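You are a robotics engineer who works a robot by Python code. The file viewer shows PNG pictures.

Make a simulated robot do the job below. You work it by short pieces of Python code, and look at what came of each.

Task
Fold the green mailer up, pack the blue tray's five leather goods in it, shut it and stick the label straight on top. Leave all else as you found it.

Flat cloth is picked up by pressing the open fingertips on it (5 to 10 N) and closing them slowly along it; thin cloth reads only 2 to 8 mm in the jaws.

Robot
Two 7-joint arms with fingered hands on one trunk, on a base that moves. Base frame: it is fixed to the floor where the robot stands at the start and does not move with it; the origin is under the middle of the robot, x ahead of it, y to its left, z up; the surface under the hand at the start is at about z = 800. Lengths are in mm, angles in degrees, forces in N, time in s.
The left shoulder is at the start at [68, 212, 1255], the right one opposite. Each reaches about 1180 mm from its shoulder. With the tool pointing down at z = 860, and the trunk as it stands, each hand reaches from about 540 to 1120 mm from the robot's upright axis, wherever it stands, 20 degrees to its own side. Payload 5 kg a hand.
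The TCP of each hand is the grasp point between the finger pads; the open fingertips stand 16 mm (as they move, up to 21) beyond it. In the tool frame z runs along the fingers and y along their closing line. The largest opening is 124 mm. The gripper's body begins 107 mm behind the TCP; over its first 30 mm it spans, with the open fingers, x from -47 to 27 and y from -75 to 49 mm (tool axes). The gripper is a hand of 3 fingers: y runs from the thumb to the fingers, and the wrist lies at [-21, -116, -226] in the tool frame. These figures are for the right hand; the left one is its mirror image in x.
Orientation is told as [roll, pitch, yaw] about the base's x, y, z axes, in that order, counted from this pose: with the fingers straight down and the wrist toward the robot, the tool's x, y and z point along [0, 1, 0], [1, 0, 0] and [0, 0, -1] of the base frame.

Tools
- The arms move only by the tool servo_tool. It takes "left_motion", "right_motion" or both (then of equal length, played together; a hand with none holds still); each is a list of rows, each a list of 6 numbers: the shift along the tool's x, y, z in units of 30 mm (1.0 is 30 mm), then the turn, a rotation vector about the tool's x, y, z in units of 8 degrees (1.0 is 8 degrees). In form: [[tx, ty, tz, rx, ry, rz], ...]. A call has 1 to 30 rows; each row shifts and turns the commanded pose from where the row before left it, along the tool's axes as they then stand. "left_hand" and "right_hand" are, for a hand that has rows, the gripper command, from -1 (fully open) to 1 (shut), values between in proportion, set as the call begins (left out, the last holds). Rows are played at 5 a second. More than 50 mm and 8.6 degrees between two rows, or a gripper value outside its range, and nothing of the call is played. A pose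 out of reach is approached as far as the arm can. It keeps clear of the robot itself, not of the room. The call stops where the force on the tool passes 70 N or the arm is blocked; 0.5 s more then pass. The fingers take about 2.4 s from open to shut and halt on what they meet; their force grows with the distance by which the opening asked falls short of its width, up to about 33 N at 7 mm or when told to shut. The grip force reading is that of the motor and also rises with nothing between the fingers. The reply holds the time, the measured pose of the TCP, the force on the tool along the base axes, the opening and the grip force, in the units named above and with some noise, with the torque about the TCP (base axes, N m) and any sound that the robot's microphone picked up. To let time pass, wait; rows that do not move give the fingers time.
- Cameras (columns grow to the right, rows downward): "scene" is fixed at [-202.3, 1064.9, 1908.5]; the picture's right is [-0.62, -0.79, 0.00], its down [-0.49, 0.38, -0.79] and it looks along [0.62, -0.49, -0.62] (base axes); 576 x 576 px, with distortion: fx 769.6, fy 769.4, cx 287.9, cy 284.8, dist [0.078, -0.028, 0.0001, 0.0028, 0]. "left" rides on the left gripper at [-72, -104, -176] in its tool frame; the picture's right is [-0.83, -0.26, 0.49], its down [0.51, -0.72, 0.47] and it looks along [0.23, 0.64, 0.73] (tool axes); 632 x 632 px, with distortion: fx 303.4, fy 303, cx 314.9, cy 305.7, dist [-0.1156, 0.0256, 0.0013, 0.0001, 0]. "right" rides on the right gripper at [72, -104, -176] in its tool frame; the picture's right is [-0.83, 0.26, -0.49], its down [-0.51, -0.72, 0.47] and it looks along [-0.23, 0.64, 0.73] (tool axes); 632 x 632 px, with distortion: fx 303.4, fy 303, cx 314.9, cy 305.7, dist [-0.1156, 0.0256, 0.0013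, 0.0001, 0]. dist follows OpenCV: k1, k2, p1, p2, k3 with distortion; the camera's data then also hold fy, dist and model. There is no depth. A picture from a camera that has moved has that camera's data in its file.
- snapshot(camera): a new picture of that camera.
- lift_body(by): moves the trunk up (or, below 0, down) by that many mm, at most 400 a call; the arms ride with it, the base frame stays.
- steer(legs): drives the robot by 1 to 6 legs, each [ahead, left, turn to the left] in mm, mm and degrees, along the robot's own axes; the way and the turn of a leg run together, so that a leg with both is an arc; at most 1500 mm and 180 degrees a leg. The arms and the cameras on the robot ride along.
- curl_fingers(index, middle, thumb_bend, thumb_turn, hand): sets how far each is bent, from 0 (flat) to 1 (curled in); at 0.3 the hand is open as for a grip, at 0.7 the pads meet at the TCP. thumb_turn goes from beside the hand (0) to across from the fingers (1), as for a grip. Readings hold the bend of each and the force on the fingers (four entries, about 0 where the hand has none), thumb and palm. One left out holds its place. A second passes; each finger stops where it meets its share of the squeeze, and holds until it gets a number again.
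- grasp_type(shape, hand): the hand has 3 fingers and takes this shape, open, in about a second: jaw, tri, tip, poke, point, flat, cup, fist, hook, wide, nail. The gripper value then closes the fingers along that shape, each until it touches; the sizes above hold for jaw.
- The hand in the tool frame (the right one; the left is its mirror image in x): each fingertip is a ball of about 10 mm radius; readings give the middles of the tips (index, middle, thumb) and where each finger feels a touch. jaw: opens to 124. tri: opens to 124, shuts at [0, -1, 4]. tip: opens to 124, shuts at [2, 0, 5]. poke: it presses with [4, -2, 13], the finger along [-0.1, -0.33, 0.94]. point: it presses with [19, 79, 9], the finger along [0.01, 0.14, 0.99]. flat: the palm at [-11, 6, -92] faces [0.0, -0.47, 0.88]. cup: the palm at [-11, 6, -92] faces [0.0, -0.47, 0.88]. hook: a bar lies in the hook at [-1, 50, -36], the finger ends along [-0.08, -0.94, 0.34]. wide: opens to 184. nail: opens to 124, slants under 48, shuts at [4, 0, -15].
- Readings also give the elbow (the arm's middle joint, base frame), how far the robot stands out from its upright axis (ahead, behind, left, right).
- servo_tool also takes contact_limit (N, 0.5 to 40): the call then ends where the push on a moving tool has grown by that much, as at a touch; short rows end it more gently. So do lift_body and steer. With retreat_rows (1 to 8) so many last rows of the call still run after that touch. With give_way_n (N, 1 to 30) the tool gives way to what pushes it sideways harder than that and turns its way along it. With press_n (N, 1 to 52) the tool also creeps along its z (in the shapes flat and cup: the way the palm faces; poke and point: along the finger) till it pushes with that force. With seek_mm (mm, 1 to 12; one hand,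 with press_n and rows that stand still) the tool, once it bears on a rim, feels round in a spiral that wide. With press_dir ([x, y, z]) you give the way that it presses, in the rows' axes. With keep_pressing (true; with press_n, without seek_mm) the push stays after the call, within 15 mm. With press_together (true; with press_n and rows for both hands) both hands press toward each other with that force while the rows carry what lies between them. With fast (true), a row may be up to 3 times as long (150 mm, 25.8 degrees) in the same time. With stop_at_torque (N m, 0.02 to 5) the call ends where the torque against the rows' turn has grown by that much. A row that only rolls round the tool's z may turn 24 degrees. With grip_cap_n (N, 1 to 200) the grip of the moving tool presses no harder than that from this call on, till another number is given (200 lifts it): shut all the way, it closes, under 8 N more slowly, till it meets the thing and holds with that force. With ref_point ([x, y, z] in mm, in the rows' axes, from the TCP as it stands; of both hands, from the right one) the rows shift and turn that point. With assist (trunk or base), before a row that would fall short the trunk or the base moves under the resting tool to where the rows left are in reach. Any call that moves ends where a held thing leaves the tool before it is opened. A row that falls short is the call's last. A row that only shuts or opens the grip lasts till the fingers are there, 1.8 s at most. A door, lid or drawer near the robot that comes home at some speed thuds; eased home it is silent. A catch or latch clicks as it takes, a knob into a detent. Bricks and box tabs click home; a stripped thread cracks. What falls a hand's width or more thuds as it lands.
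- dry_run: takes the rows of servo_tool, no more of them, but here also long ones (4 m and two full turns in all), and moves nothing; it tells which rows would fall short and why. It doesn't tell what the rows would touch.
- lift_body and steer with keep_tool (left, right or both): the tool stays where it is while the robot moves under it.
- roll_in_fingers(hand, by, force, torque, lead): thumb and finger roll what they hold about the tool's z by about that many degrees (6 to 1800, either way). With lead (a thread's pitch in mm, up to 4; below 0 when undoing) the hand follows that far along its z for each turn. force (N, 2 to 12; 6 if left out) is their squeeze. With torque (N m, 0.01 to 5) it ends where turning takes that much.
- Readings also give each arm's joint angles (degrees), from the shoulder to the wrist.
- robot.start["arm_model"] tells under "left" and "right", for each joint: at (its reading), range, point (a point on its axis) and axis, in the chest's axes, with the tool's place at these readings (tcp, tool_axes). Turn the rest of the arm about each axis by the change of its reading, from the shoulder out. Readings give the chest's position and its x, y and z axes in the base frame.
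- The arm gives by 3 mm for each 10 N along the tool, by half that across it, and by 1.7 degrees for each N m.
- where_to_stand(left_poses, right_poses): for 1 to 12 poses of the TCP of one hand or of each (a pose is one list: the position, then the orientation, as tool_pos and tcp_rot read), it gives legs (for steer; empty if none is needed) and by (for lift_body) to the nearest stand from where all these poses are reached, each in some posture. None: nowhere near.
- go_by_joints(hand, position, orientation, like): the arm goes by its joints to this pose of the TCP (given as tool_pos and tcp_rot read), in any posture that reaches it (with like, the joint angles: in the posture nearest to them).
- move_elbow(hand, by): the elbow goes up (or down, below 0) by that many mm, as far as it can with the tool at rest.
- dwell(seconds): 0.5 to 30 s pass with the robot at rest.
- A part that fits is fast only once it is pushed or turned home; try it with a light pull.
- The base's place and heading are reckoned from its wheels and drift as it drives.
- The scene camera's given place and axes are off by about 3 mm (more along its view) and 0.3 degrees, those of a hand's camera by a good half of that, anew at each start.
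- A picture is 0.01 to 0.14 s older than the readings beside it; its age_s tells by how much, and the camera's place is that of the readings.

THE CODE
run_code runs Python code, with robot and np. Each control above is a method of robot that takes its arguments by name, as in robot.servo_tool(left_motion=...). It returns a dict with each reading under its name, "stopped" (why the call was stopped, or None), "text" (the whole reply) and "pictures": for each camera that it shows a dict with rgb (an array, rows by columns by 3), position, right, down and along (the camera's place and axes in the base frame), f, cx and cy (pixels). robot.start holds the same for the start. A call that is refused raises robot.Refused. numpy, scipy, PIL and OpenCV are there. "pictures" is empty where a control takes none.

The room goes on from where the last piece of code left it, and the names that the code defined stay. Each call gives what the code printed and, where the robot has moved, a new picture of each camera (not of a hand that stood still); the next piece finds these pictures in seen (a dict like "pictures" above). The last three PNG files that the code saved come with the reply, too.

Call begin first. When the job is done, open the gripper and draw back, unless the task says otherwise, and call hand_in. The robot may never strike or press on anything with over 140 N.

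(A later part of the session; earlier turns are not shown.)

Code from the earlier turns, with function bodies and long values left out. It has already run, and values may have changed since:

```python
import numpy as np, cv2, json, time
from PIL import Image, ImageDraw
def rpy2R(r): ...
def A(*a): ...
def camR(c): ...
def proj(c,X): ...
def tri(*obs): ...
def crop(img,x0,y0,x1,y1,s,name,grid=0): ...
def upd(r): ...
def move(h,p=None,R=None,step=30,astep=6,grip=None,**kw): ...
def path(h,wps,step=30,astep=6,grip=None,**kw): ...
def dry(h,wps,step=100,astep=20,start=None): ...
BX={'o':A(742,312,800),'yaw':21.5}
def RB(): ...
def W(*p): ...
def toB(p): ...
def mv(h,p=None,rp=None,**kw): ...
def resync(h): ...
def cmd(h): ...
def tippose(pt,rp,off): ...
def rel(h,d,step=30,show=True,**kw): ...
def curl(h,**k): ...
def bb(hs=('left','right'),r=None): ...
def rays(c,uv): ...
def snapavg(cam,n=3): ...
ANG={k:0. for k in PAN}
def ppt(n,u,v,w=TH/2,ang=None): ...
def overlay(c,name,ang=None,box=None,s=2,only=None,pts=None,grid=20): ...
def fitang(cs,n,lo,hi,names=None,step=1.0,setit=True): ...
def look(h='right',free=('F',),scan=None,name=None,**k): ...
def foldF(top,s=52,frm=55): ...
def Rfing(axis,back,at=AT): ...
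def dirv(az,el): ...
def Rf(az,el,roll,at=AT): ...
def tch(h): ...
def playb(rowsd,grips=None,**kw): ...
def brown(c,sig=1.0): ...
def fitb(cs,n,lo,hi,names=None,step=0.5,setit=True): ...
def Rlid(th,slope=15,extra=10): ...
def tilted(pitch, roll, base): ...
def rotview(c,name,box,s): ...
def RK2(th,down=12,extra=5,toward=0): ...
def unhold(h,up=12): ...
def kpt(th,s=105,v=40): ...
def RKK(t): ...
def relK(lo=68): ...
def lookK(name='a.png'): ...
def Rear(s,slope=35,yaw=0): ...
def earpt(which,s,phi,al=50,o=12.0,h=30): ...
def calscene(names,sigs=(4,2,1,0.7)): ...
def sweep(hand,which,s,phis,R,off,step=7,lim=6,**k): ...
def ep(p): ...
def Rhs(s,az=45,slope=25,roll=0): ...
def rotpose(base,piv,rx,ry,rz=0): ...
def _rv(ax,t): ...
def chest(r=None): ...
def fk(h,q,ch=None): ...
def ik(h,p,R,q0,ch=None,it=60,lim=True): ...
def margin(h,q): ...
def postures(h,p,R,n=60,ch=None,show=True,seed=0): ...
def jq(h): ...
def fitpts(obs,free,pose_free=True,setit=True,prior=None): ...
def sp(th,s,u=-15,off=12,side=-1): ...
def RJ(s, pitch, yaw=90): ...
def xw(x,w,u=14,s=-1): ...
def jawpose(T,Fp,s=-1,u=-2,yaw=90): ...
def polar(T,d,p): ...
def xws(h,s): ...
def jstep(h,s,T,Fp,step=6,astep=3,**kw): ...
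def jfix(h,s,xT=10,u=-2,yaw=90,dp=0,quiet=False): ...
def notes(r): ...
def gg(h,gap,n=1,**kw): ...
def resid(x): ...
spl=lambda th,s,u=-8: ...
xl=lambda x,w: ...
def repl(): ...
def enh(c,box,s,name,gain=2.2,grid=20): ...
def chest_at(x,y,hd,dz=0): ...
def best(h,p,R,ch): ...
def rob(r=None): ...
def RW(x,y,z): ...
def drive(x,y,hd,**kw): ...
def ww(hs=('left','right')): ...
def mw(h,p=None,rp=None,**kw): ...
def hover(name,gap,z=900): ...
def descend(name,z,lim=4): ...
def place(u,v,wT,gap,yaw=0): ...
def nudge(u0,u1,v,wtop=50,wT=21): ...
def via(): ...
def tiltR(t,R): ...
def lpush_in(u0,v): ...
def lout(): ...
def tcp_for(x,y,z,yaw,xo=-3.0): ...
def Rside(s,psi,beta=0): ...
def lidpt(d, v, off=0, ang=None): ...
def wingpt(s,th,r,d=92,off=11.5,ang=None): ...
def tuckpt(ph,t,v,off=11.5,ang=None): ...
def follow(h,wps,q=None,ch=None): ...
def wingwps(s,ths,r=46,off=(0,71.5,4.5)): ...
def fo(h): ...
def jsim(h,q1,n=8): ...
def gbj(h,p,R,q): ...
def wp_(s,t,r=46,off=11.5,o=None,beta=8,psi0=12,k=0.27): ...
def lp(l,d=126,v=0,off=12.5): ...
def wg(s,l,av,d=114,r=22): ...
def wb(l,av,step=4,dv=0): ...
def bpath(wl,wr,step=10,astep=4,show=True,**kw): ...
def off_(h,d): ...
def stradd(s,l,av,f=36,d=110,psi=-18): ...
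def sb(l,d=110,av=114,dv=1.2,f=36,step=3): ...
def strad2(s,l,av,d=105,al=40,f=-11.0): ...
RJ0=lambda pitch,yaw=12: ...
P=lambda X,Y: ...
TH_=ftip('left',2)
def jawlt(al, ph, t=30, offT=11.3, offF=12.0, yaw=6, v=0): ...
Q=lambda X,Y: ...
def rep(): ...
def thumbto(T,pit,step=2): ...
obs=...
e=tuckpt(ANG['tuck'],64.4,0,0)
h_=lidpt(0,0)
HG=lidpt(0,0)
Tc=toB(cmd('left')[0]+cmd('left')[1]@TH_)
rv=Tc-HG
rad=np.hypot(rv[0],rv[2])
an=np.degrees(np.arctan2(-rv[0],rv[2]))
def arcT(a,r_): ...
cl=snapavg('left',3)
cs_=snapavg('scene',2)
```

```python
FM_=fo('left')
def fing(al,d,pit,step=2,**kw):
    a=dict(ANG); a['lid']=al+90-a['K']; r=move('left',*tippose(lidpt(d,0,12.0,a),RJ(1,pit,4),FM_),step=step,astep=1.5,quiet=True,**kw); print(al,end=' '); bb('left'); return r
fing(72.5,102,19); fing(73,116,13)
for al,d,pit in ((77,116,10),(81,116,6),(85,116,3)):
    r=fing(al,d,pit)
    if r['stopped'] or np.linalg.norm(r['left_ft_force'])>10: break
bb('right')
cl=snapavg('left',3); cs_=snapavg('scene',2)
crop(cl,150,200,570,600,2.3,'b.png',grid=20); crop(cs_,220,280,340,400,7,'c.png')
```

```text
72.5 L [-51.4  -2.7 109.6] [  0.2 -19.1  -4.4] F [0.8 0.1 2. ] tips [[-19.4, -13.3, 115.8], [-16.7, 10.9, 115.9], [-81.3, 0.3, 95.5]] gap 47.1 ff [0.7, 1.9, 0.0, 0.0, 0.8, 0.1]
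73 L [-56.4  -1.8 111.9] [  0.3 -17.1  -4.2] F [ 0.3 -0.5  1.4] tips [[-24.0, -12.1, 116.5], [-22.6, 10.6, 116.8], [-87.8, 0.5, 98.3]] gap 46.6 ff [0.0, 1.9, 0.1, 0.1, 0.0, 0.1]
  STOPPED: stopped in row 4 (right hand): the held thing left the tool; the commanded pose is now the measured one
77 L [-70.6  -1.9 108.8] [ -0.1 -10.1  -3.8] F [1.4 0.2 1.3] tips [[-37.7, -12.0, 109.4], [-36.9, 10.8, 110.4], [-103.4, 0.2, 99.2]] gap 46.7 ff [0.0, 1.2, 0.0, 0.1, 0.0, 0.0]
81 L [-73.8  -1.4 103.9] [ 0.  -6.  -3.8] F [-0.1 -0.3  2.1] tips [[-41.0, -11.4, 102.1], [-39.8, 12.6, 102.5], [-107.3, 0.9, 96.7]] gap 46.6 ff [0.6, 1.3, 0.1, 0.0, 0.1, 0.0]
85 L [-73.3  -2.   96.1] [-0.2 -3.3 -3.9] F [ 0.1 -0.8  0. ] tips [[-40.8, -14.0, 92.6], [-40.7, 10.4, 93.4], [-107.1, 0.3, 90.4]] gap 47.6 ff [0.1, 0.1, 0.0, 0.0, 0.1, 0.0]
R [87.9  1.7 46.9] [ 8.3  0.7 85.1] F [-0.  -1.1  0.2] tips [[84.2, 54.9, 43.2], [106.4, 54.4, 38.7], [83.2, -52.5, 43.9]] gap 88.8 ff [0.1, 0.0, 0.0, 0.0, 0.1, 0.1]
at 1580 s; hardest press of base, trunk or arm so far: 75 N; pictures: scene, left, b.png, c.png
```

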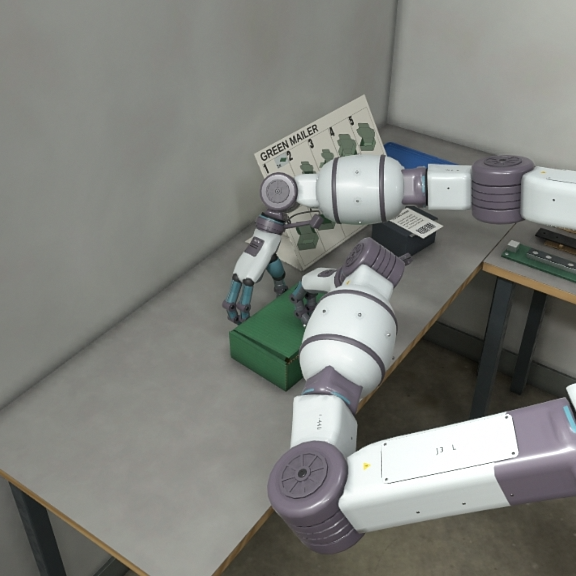

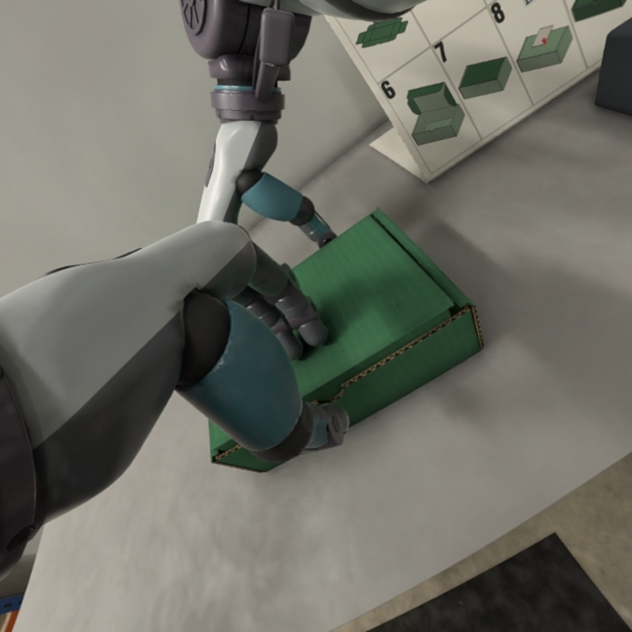

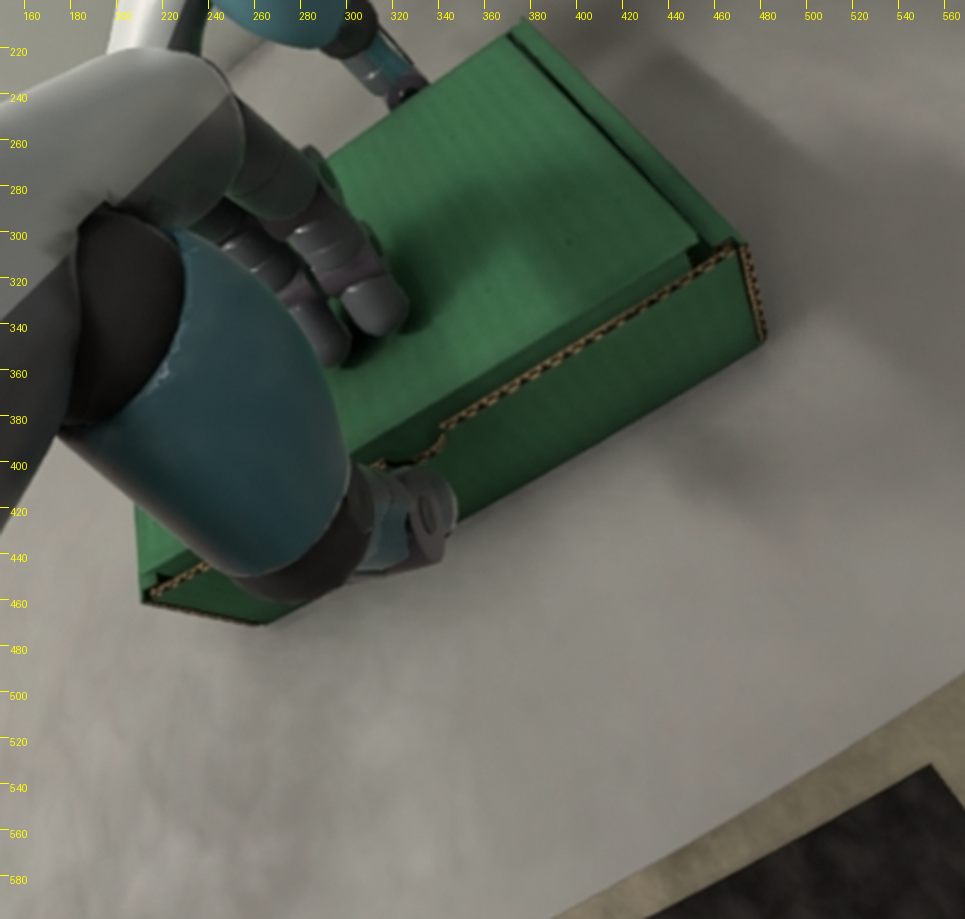

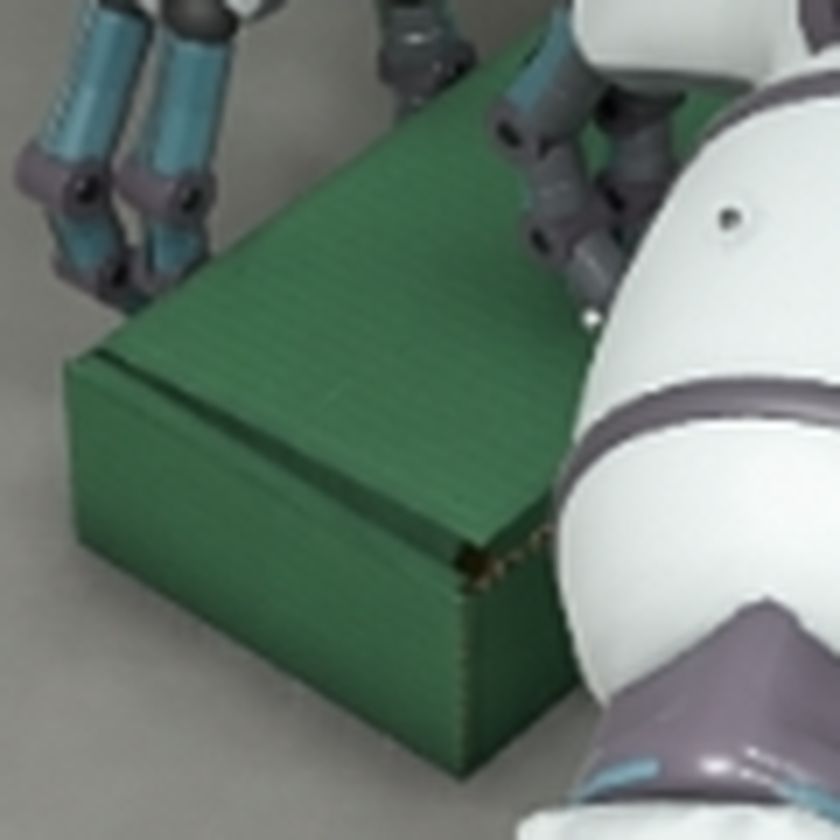

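```python
for al,d,pit in ((87.5,117,1),(89,117,0),(90.3,117,0)):
    r=fing(al,d,pit,step=1.5); notes(r)
    if r['stopped'] or np.linalg.norm(r['left_ft_force'])>8: break
cl=snapavg('left',3); cr=snapavg('right',3); cs_=snapavg('scene',2)
crop(cl,150,170,570,570,2.3,'b.png',grid=20); crop(cs_,220,280,340,400,7,'c.png')
```

```text
87.5 L [-75.9  -2.3  94.6] [-0.1 -1.4 -3.9] F [ 0.4 -0.7  3.4] tips [[-44.8, -12.4, 89.9], [-41.8, 10.6, 90.3], [-109.9, -0.0, 90.1]] gap 46.8 ff [3.2, 0.1, 0.1, 0.0, 0.0, 0.1]
89 L [-76.1  -3.1  89.1] [-0.2 -0.1 -3.9] F [0.2 0.6 1.6] tips [[-43.9, -14.2, 85.3], [-42.0, 9.8, 84.0], [-110.1, -0.8, 85.3]] gap 48.0 ff [0.9, 0.0, 0.1, 0.0, 0.0, 0.0]
90.3 L [-76.8  -3.1  88.9] [-0.4 -0.3 -4. ] F [-0.  -1.1  1.4] tips [[-45.6, -13.7, 83.4], [-42.7, 9.7, 83.9], [-110.8, -0.7, 85.0]] gap 46.5 ff [2.3, 0.1, 0.0, 0.1, 0.1, 0.0]
at 1583 s; hardest press of base, trunk or arm so far: 75 N; pictures: scene, left, b.png, c.png
```

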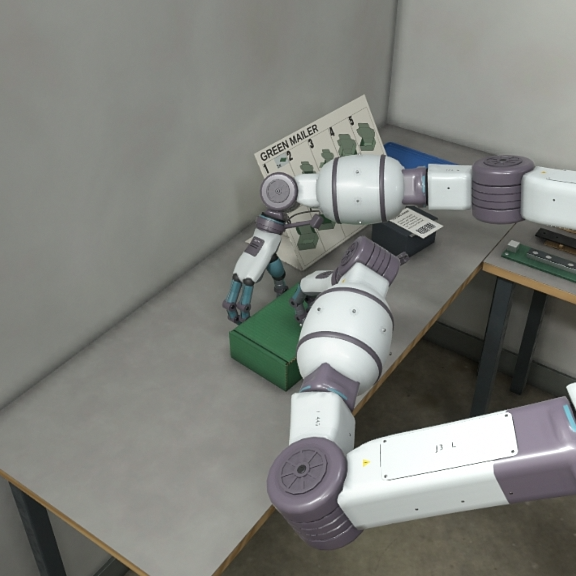

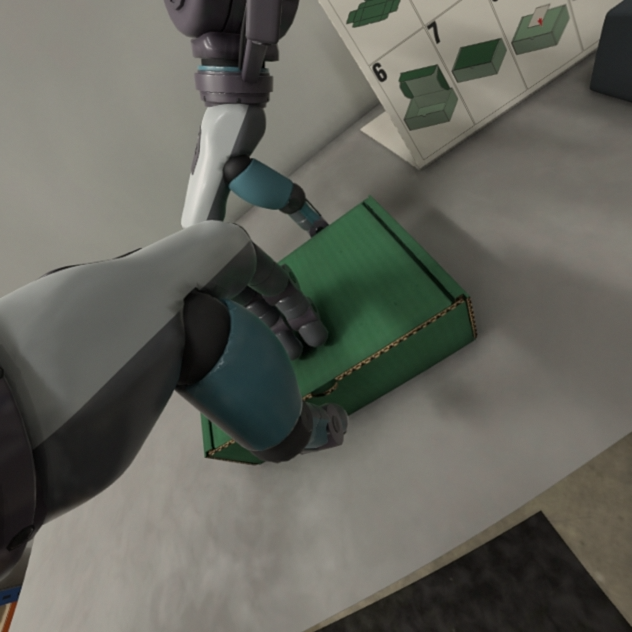

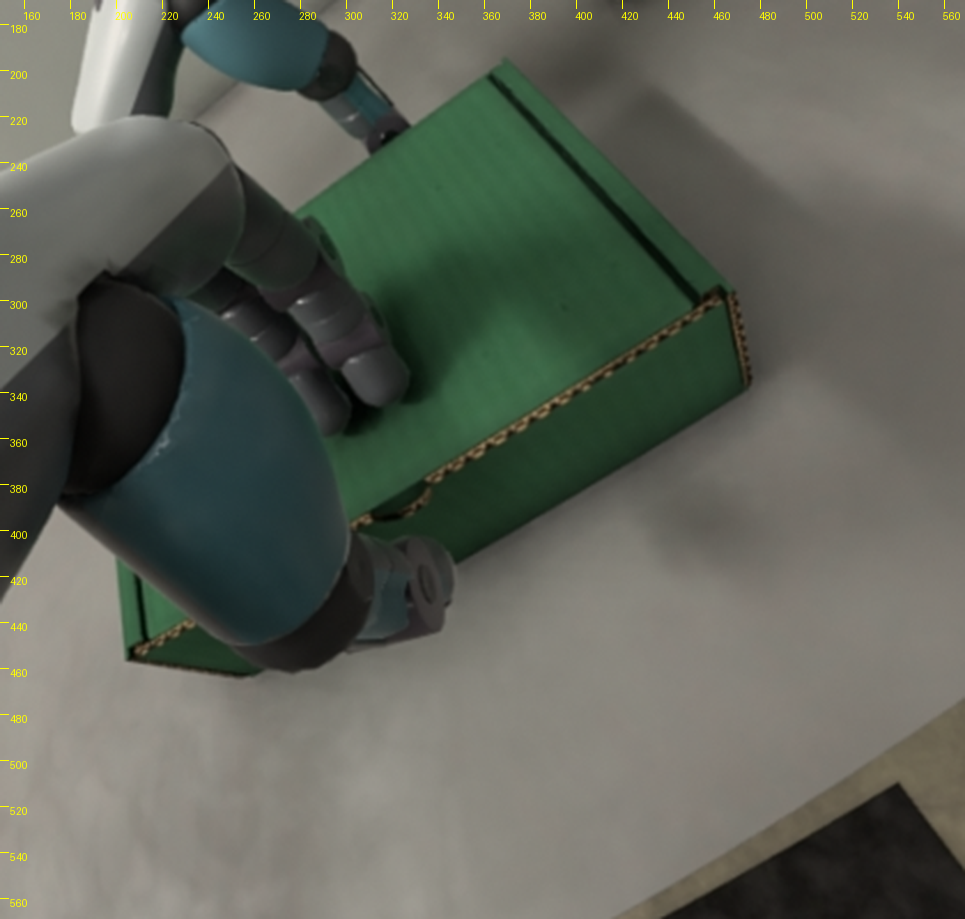

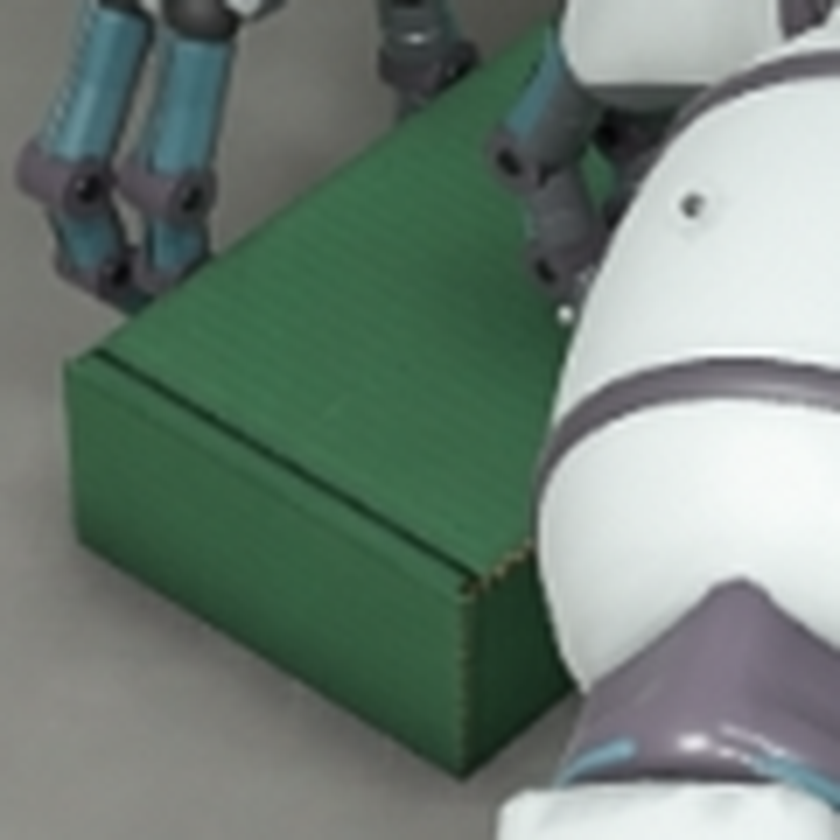

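```python
for i in range(7):
    r=rel('left',(0,0,-1.2),step=1.2,show=False); bb('left')
    if r['stopped'] or r['left_ft_force'][2]>6.5: break
r=upd(robot.dwell(seconds=3)); bb('left'); print([l for l in r['text'].split('\n')][:3])
rel('left',(0,0,12),step=2); resync('left')
mv('left',(-60,40,190),(0,0,-5),step=15)
resync('right'); rel('right',(18,0,0),step=6,show=False); rel('right',(0,0,110),step=15)
cl=snapavg('left',3); cr=snapavg('right',3); cs_=snapavg('scene',2)
crop(cl,200,200,560,560,2.6,'b.png',grid=20); crop(cs_,220,280,380,400,6,'c.png')
```

```text
L [-76.4  -1.3  86.2] [-0.4 -0.2 -4. ] F [ 0.1 -1.1  1.8] tips [[-45.2, -12.0, 80.7], [-42.4, 11.5, 81.1], [-110.5, 1.0, 82.4]] gap 46.5 ff [1.9, 0.1, 0.0, 0.1, 0.0, 0.0]
L [-76.4  -1.2  86.1] [-0.3 -0.2 -4. ] F [-0.6  1.1  1.7] tips [[-45.2, -11.8, 80.6], [-42.3, 11.6, 81.0], [-110.4, 1.1, 82.3]] gap 47.0 ff [2.0, 0.0, 0.0, 0.0, 0.1, 0.0]
L [-76.4  -1.3  85.8] [-0.3 -0.3 -4. ] F [ 0.3 -0.4  4.3] tips [[-45.2, -11.9, 80.3], [-42.3, 11.5, 80.8], [-110.4, 1.0, 81.9]] gap 46.8 ff [4.3, 0.0, 0.0, 0.0, 0.0, 0.0]
L [-77.1  -1.3  85.4] [-0.3 -0.4 -3.8] F [-0.4  0.3  6.2] tips [[-45.7, -11.8, 80.0], [-43.0, 11.7, 80.5], [-111.1, 0.9, 81.5]] gap 46.8 ff [6.4, 0.0, 0.1, 0.0, 0.0, 0.0]
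L [-76.9  -1.3  85.2] [-0.3 -0.6 -3.9] F [0.8 0.4 7.6] tips [[-45.5, -11.9, 79.9], [-42.8, 11.6, 80.4], [-110.8, 1.0, 81.1]] gap 47.2 ff [8.0, 0.0, 0.0, 0.0, 0.0, 0.1]
L [-77.2  -1.1  85. ] [-0.3 -0.7 -3.9] F [-1.6  0.   7.2] tips [[-45.1, -10.8, 80.3], [-43.1, 11.7, 80.2], [-111.2, 1.1, 80.9]] gap 47.5 ff [7.2, 0.0, 0.0, 0.1, 0.0, 0.1]
['time_s: 1587.5', 'left_tool_pos: [677.7, 291.1, 885.0]', 'left_tcp_rot: [-0.3, -0.7, 7.9]']
L [-76.7  -2.   93.4] [-0.2 -0.1 -3.9] F [0.  0.2 0.4] tips [[-44.6, -11.6, 88.4], [-42.6, 10.9, 88.3], [-109.7, 0.9, 90.4]] gap 47.2 ff [0.0, 0.1, 0.1, 0.1, 0.0, 0.0]
L [-62.4  41.3 190.7] [ 0.1  0.2 -5. ] F [-0.1 -0.2 -1.2] tips [[-30.5, 31.1, 185.5], [-28.2, 53.6, 185.5], [-95.4, 44.8, 187.9]] gap 47.2 ff [0.0, 0.0, 0.0, 0.0, 0.0, 0.0]
R [106.3   1.4 157.1] [ 8.3  0.7 85.1] F [ 0.2  0.2 -0.6] tips [[102.6, 54.6, 153.4], [124.7, 54.0, 148.9], [101.5, -52.8, 154.1]] gap 88.8 ff [0.1, 0.0, 0.1, 0.0, 0.1, 0.1]
at 1594 s; hardest press of base, trunk or arm so far: 75 N; pictures: scene, right, left, b.png, c.png
```

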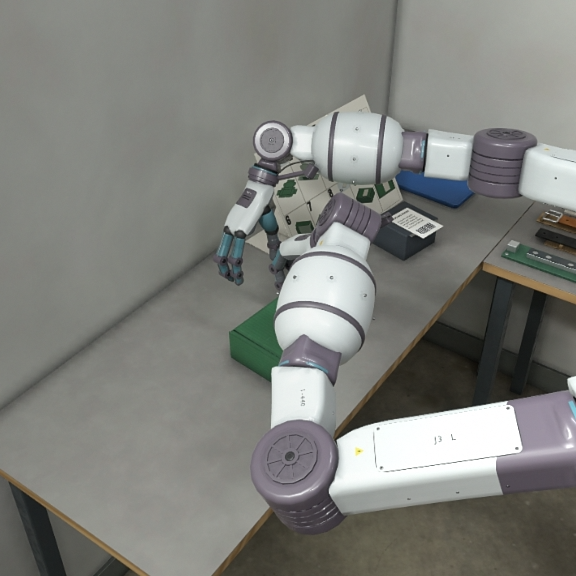

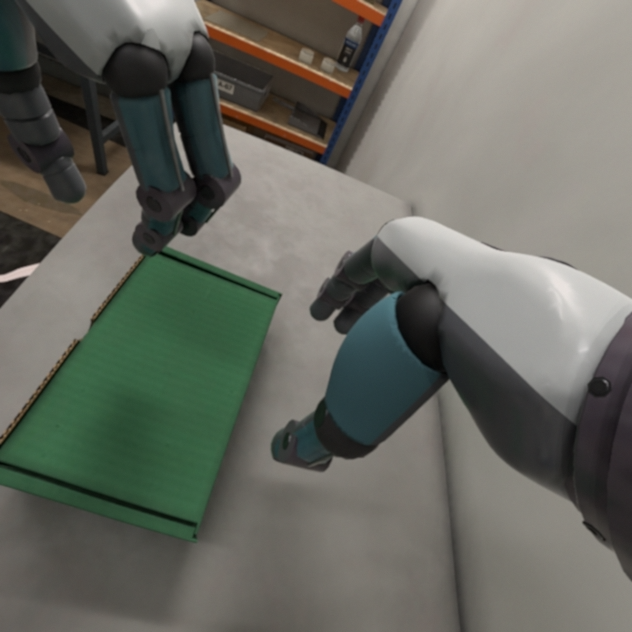

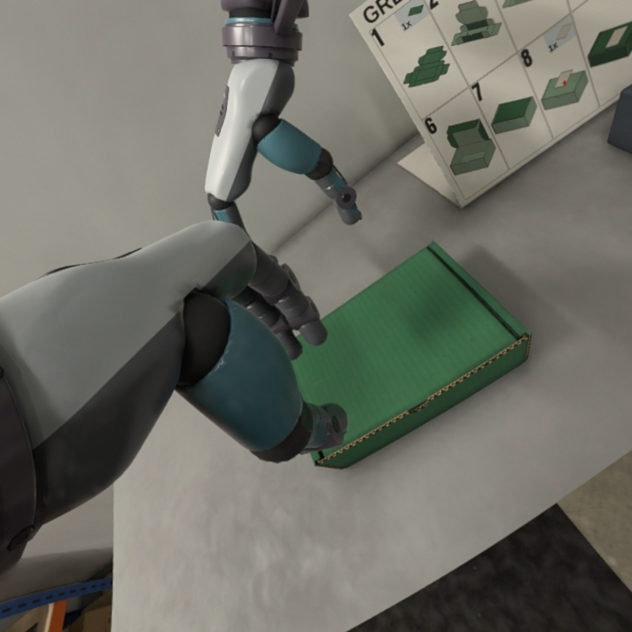

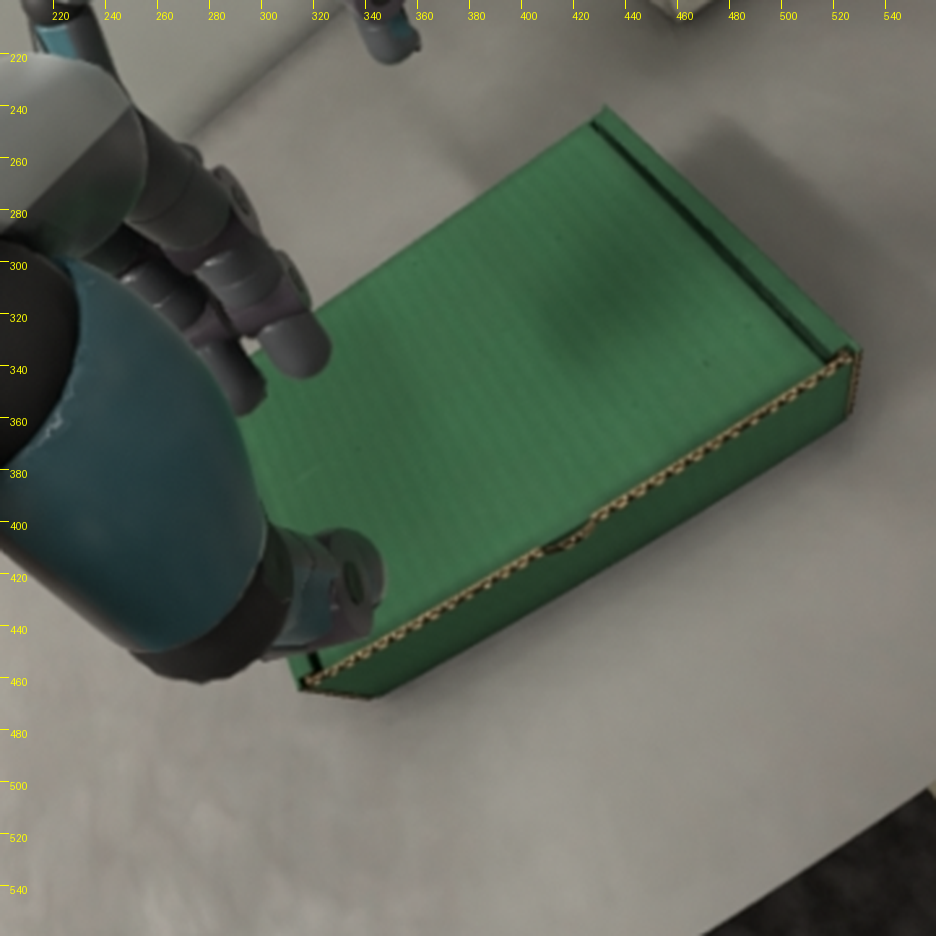

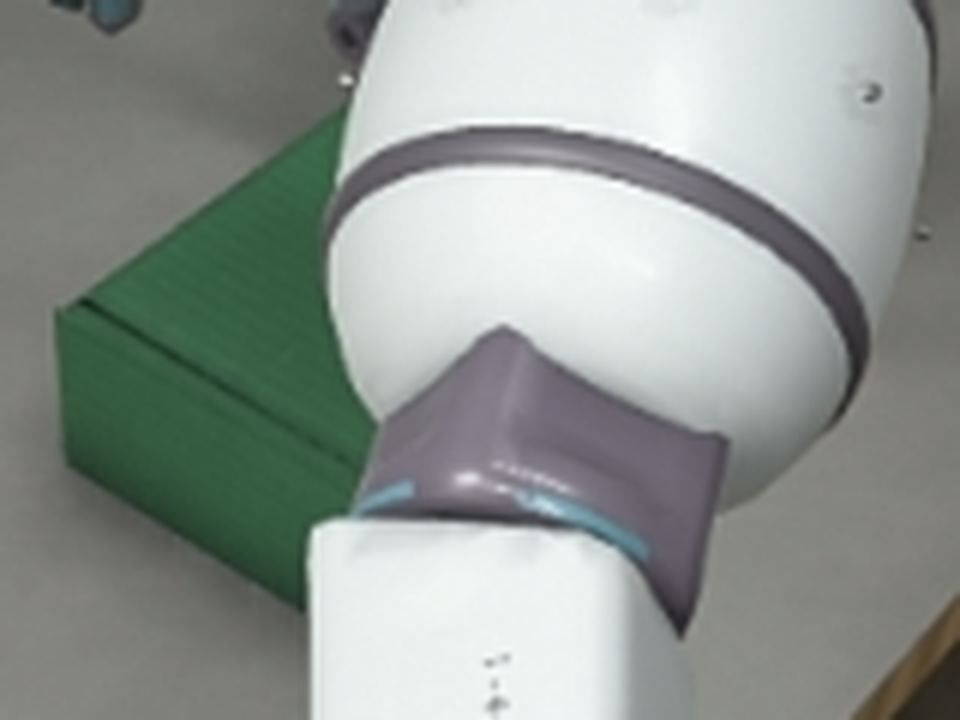

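```python
mv('left',(-110,260,230),(0,0,-25),step=25); ww('left')
wr=[(W(60,-90,240),RB()@RJ(-1,0,60)),(A(800,-60,1060),rpy2R([0,0,25])),(A(850,-230,1040),rpy2R([0,-10,10]))]
dry('right',wr,step=60,astep=15)
r=path('right',wr,step=25,astep=6,quiet=True,grip=1-30/62); ww('right')
cr=snapavg('right',4); cs_=snapavg('scene',4); cl=snapavg('left',3)
crop(cs_,350,180,470,280,8,'c.png',grid=10)
```

```text
L [-108.7  260.   230.8] [  0.3  -0.2 -24.9] F [-0.  -0.5  1.4] tips [[-82.1, 239.5, 225.8], [-72.3, 259.9, 225.9], [-138.5, 274.5, 227.8]] gap 46.9 ff [0.1, 0.0, 0.0, 0.1, 0.0, 0.1]
L [593.5, 540.3, 1030.8] [0.3, -0.2, -13.1] F [0.1, -0.5, 1.4] gap 46.9 ff [0.1, 0.0, 0.0] elbow [90.6, 775.0, 1166.4] j [88, 64, -56, 114, 71, -67, 18]
11 rows: every row is in reach
right fingertips at the last pose, as now bent (base frame): [[902.0, -214.0, 1045.0], [907.0, -237.0, 1045.0], [798.0, -241.0, 1027.0]]
R [851.0, -232.4, 1039.8] [0.1, -9.7, 10.1] F [-0.6, 0.2, -0.7] gap 29.6 ff [0.1, 0.0, 0.1] elbow [329.6, -514.4, 1257.3] j [113, 81, -90, 102, 63, -48, 37]
at 1602 s; hardest press of base, trunk or arm so far: 75 N; pictures: scene, right, left, c.png
```

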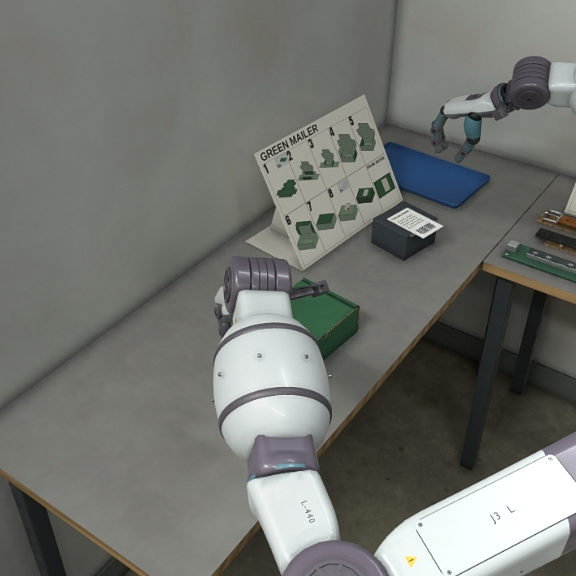

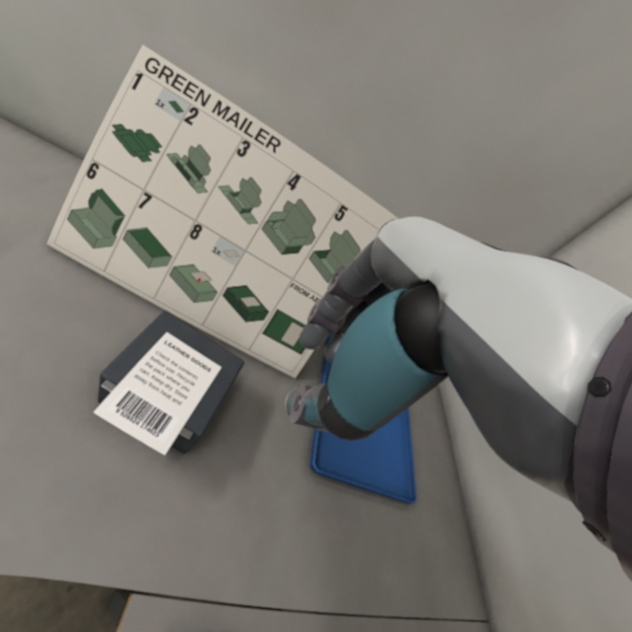

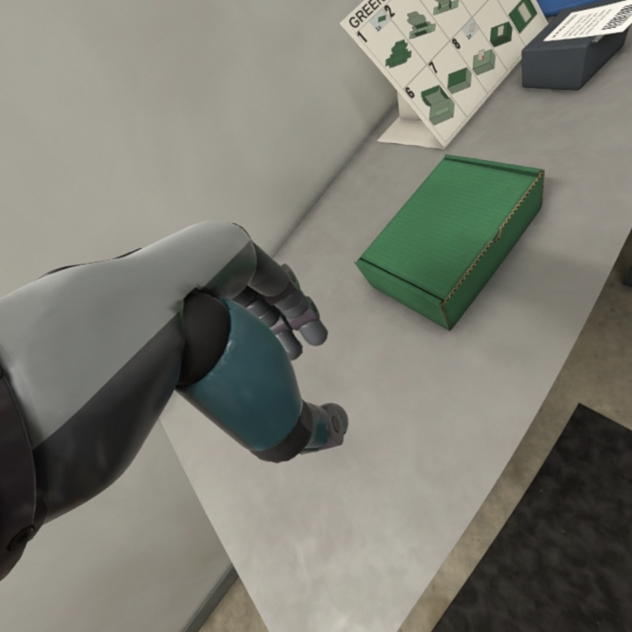

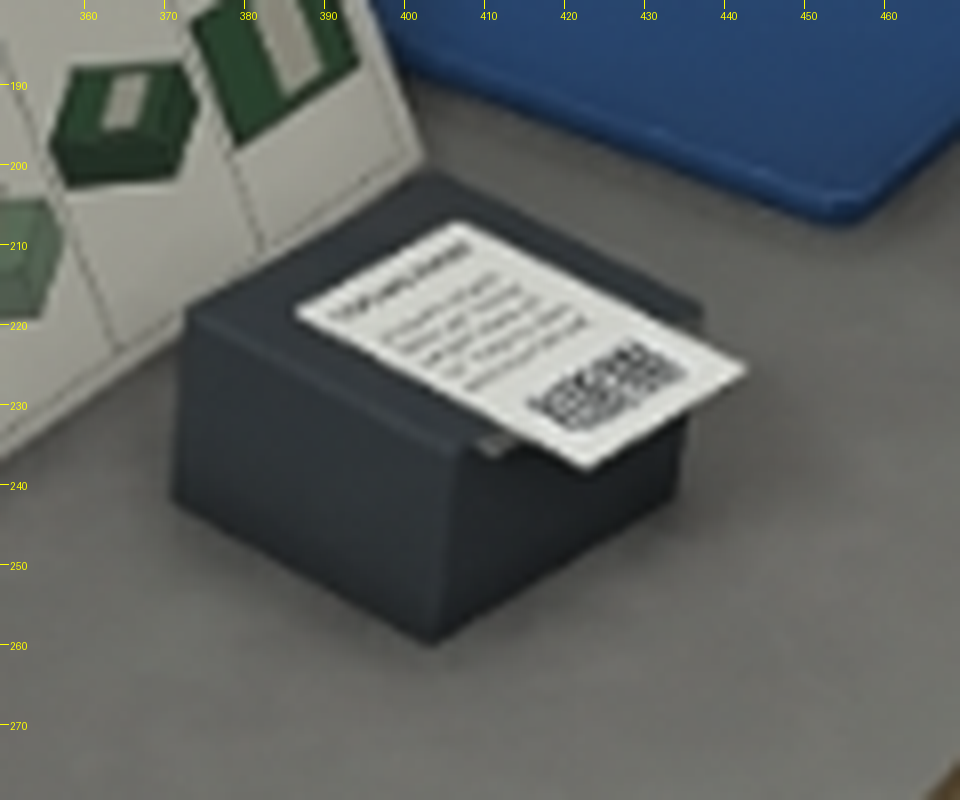

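```python
V1=cr; VS=cs_
mw('right',A(900,-300,990),[0,-25,12],step=25); V2=snapavg('right',4)
crop(V1,80,300,260,480,5,'a.png',grid=10); crop(V2,0,100,400,500,2.4,'b.png',grid=20)
```

```text
R [900.6, -302.3, 990.2] [0.0, -25.3, 12.1] F [-0.3, 0.3, -0.3] gap 29.6 ff [0.0, 0.0, 0.1] elbow [308.6, -525.3, 1242.6] j [103, 83, -91, 95, 48, -20, 44]
at 1604 s; hardest press of base, trunk or arm so far: 75 N; pictures: scene, right, a.png, b.png
```

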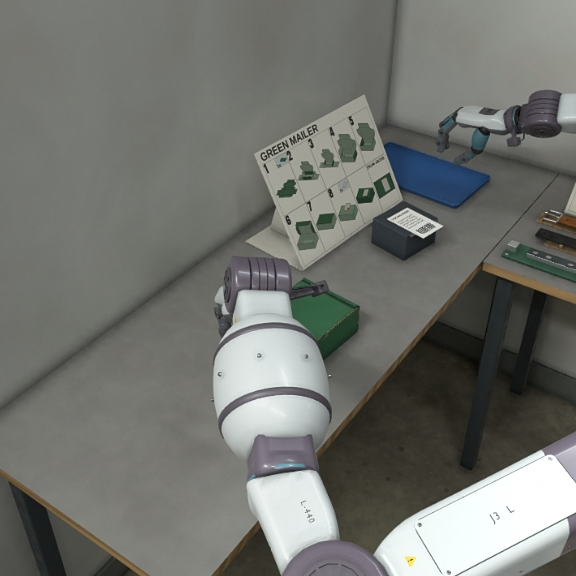

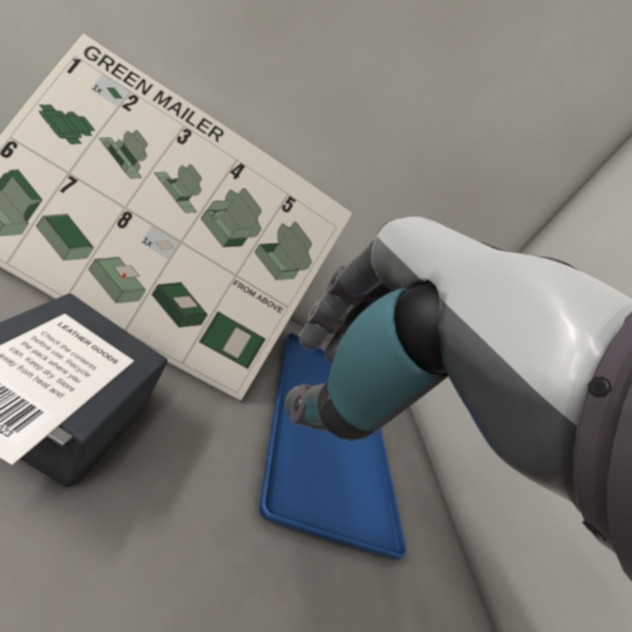

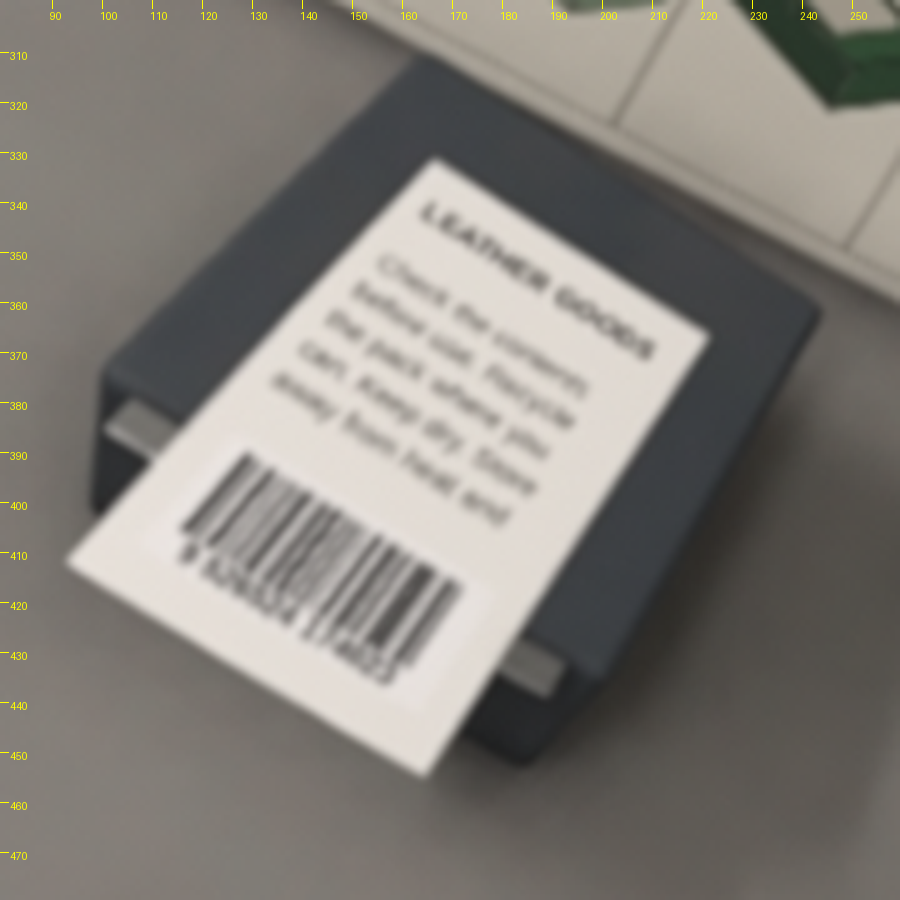

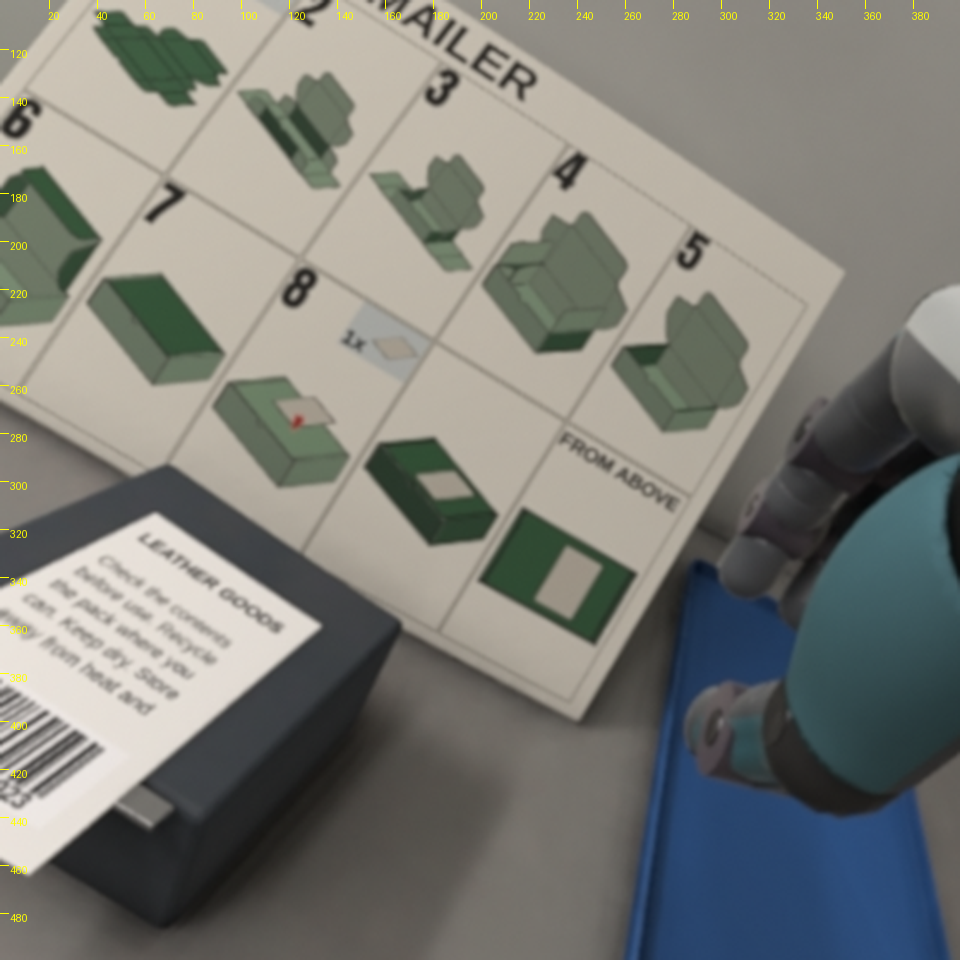

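```python
p1=lambda X,Y:(80+X/5-.5,300+Y/5-.5); p2=lambda X,Y:(X/2.4-.5,100+Y/2.4-.5); ps=lambda X,Y:(350+X/8-.5,180+Y/8-.5)
LC={}
for n,ob in dict(FL=[(V1,p1(435,156)),(V2,p2(156,511)),(VS,ps(292,313))],FR=[(V1,p1(712,334)),(V2,p2(324,626)),(VS,ps(457,219))],NR=[(V1,p1(427,779)),(V2,p2(30,877)),(VS,ps(750,369))],NL=[(V1,p1(64,561)),(VS,ps(587,472))]).items():
    X,e=tri(*ob); LC[n]=X; print(n,X.round(1),e, tri(*ob[:2])[0].round(1))
for n,ob in dict(dFR=[(V1,p1(824,309)),(V2,p2(402,625)),(VS,ps(425,166))],dNR=[(V1,p1(603,680)),(V2,p2(196,815)),(VS,ps(703,306))],dNL=[(V1,p1(103,372)),(VS,ps(455,452))],plateR=[(V1,p1(548,697)),(V2,p2(153,829))],plateL=[(V1,p1(103,428)),(VS,ps(493,457))],botR=[(V1,p1(527,768)),(V2,p2(163,927)),(VS,ps(678,497))]).items():
    X,e=tri(*ob); print(n,X.round(1),e)
print(np.linalg.norm(LC['FL']-LC['FR']),np.linalg.norm(LC['NL']-LC['NR']),np.linalg.norm(LC['FL']-LC['NL']),np.linalg.norm(LC['FR']-LC['NR']))
# card panel
src_=rays(V2,[p2(522,507),p2(637,573),p2(595,645),p2(478,580)])[:,:2].astype(np.float32)
dst_=np.float32([[0,0],[239,0],[239,153.5],[0,153.5]])
H_=cv2.getPerspectiveTransform(dst_,src_); s_=3.5
X_,Y_=np.meshgrid(np.arange(-15,255,1/s_),np.arange(-15,170,1/s_)); q=np.stack([X_,Y_,np.ones_like(X_)],-1)@H_.T
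uv=proj(V2,V2['position']+(q/q[...,2:])@camR(V2)*300).astype(np.float32)
im=cv2.remap(V2['rgb'],uv[...,0],uv[...,1],cv2.INTER_CUBIC); Image.fromarray(im).save('a.png')
g=im.astype(float).sum(-1); row=g[int(70*s_):int(115*s_)].mean(0); col=g[:,int(140*s_):int(165*s_)].mean(1)
def cross(p,o):
    th=(np.percentile(p,10)+np.percentile(p,90))/2; i=np.where(np.diff(np.sign(p-th))!=0)[0]; return (i/s_+o).round(1)
print(cross(row,-15),cross(col,-15))
```

```text
FL [ 901.3 -102.4  877. ] [2.7, 1.9, 4.4] [ 905.2 -100.4  875.1]
FR [ 907.3 -178.5  876.9] [3.0, 1.9, 4.7] [ 912.5 -176.9  873.8]
NR [ 795.4 -187.7  872.1] [2.3, 2.8, 5.0] [ 797.2 -186.9  874.3]
NL [ 787.8 -111.4  871.6] [4.0, 4.0] [ 787.8 -111.4  871.6]
dFR [ 935.6 -195.7  873.9] [1.8, 0.4, 2.1]
dNR [ 829.2 -203.5  872.6] [2.4, 3.4, 5.6]
dNL [818.9 -89.3 872.5] [3.5, 3.5]
plateR [ 823.  -196.3  871.9] [0.0, 0.0]
plateL [811.1 -97.3 871.1] [3.5, 3.5]
botR [ 830.5 -204.3  800. ] [2.3, 2.8, 4.9]
76.31435102993859 76.63282097763751 113.99282240205609 112.38119939090747
[  1.6 103.3 178.7 239.6] [ -1.   20.7 133.9 154.7]
at 1604 s; hardest press of base, trunk or arm so far: 75 N; pictures: a.png
```

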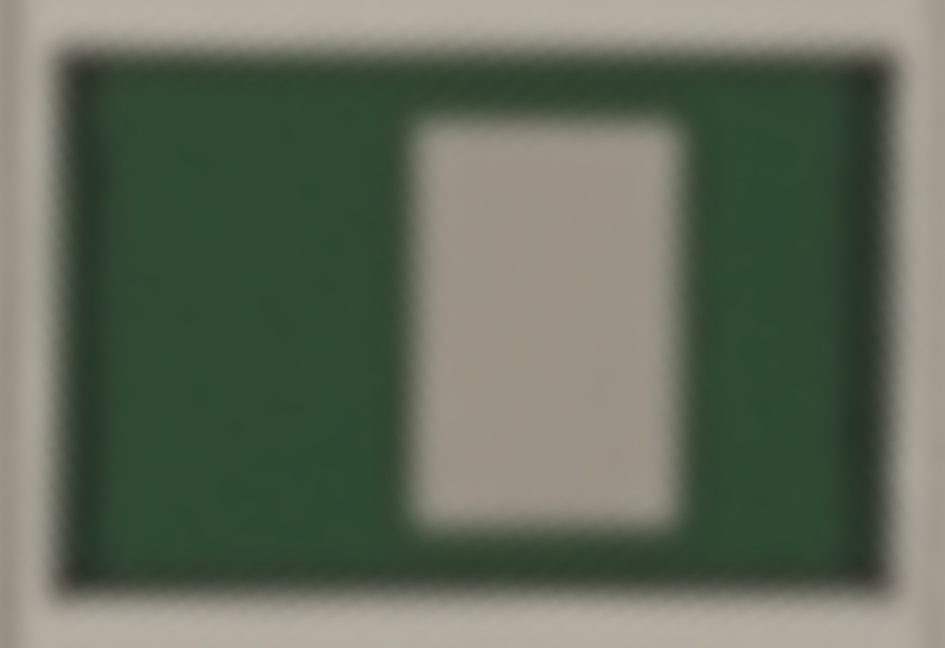

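```python
mw('right',A(760,-170,1020),[0,-35,8],step=25)
def show(r): print(r['right_fingertips'],[ (k,r[k]) for k in r if k.startswith('right') and 'bend' in k.lower()],r['right_finger forces'])
for i,t in ((0.6,0.5),(0.7,0.5),(0.76,0.5),(0.82,0.5),(0.88,0.45),(0.5,0.55),(0.5,0.6),(0.5,0.65)):
    r=curl('right',index=i,middle=i,thumb_bend=t,thumb_turn=1.0); print(i,t,end=' '); show(r)
print([k for k in r if k.startswith('right')])
```

```text
R [760.3, -172.2, 1021.5] [0.0, -34.9, 8.0] F [-0.8, 0.2, -0.6] gap 29.6 ff [0.0, 0.0, 0.0] elbow [258.3, -547.1, 1249.7] j [94, 90, -85, 127, 2, -44, 91]
0.6 0.5 [[7.9, 24.7, 5.3], [-15.5, 25.3, 5.1], [-0.1, -41.6, 4.0]] [('right_bend', [0.6, 0.6, 0.53, 1.0])] [0.0, 0.0, 0.0, 0.0, 0.0, 0.0]
0.7 0.5 [[8.1, 9.3, 5.3], [-15.8, 10.4, 4.4], [-0.1, -41.6, 4.0]] [('right_bend', [0.69, 0.7, 0.57, 1.0])] [0.0, 0.0, 0.0, 0.0, 0.0, 0.1]
0.76 0.5 [[7.8, -1.0, -2.0], [-13.6, -4.4, -8.3], [-0.1, -41.6, 4.0]] [('right_bend', [0.74, 0.76, 0.57, 1.0])] [0.0, 0.1, 0.1, 0.1, 0.0, 0.0]
0.82 0.5 [[7.7, -14.8, -17.0], [-14.0, -12.6, -25.1], [0.1, -44.0, 4.1]] [('right_bend', [0.81, 0.82, 0.53, 1.0])] [0.1, 0.1, 0.0, 0.1, 0.0, 0.0]
0.88 0.45 [[7.2, -19.1, -36.6], [-13.4, -16.7, -41.7], [0.9, -49.3, 3.6]] [('right_bend', [0.87, 0.88, 0.39, 1.0])] [0.1, 0.1, 0.1, 0.1, 0.1, 0.0]
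0.5 0.55 [[9.1, 9.4, -9.4], [-14.1, 10.2, -9.8], [0.2, -35.1, 4.5]] [('right_bend', [0.74, 0.73, 0.57, 1.0])] [0.0, 0.1, 0.1, 0.0, 0.1, 0.0]
0.5 0.6 [[8.2, 33.6, 2.7], [-15.2, 41.4, 5.3], [0.5, -26.3, 4.5]] [('right_bend', [0.55, 0.5, 0.61, 1.0])] [0.0, 0.0, 0.0, 0.1, 0.0, 0.1]
0.5 0.65 [[9.7, 41.5, 4.8], [-16.0, 41.1, 4.9], [-0.4, -18.5, 2.7]] [('right_bend', [0.5, 0.5, 0.64, 1.0])] [0.0, 0.0, 0.1, 0.1, 0.1, 0.0]
['right_tool_pos', 'right_tcp_rot', 'right_ft_force', 'right_mean force', 'right_moment', 'right_finger_gap', 'right_finger_force', 'right_shape', 'right_bend', 'right_finger forces', 'right_fingertips', 'right_joint angles', 'right_elbow']
at 1616 s; hardest press of base, trunk or arm so far: 75 N; pictures: scene, right
```

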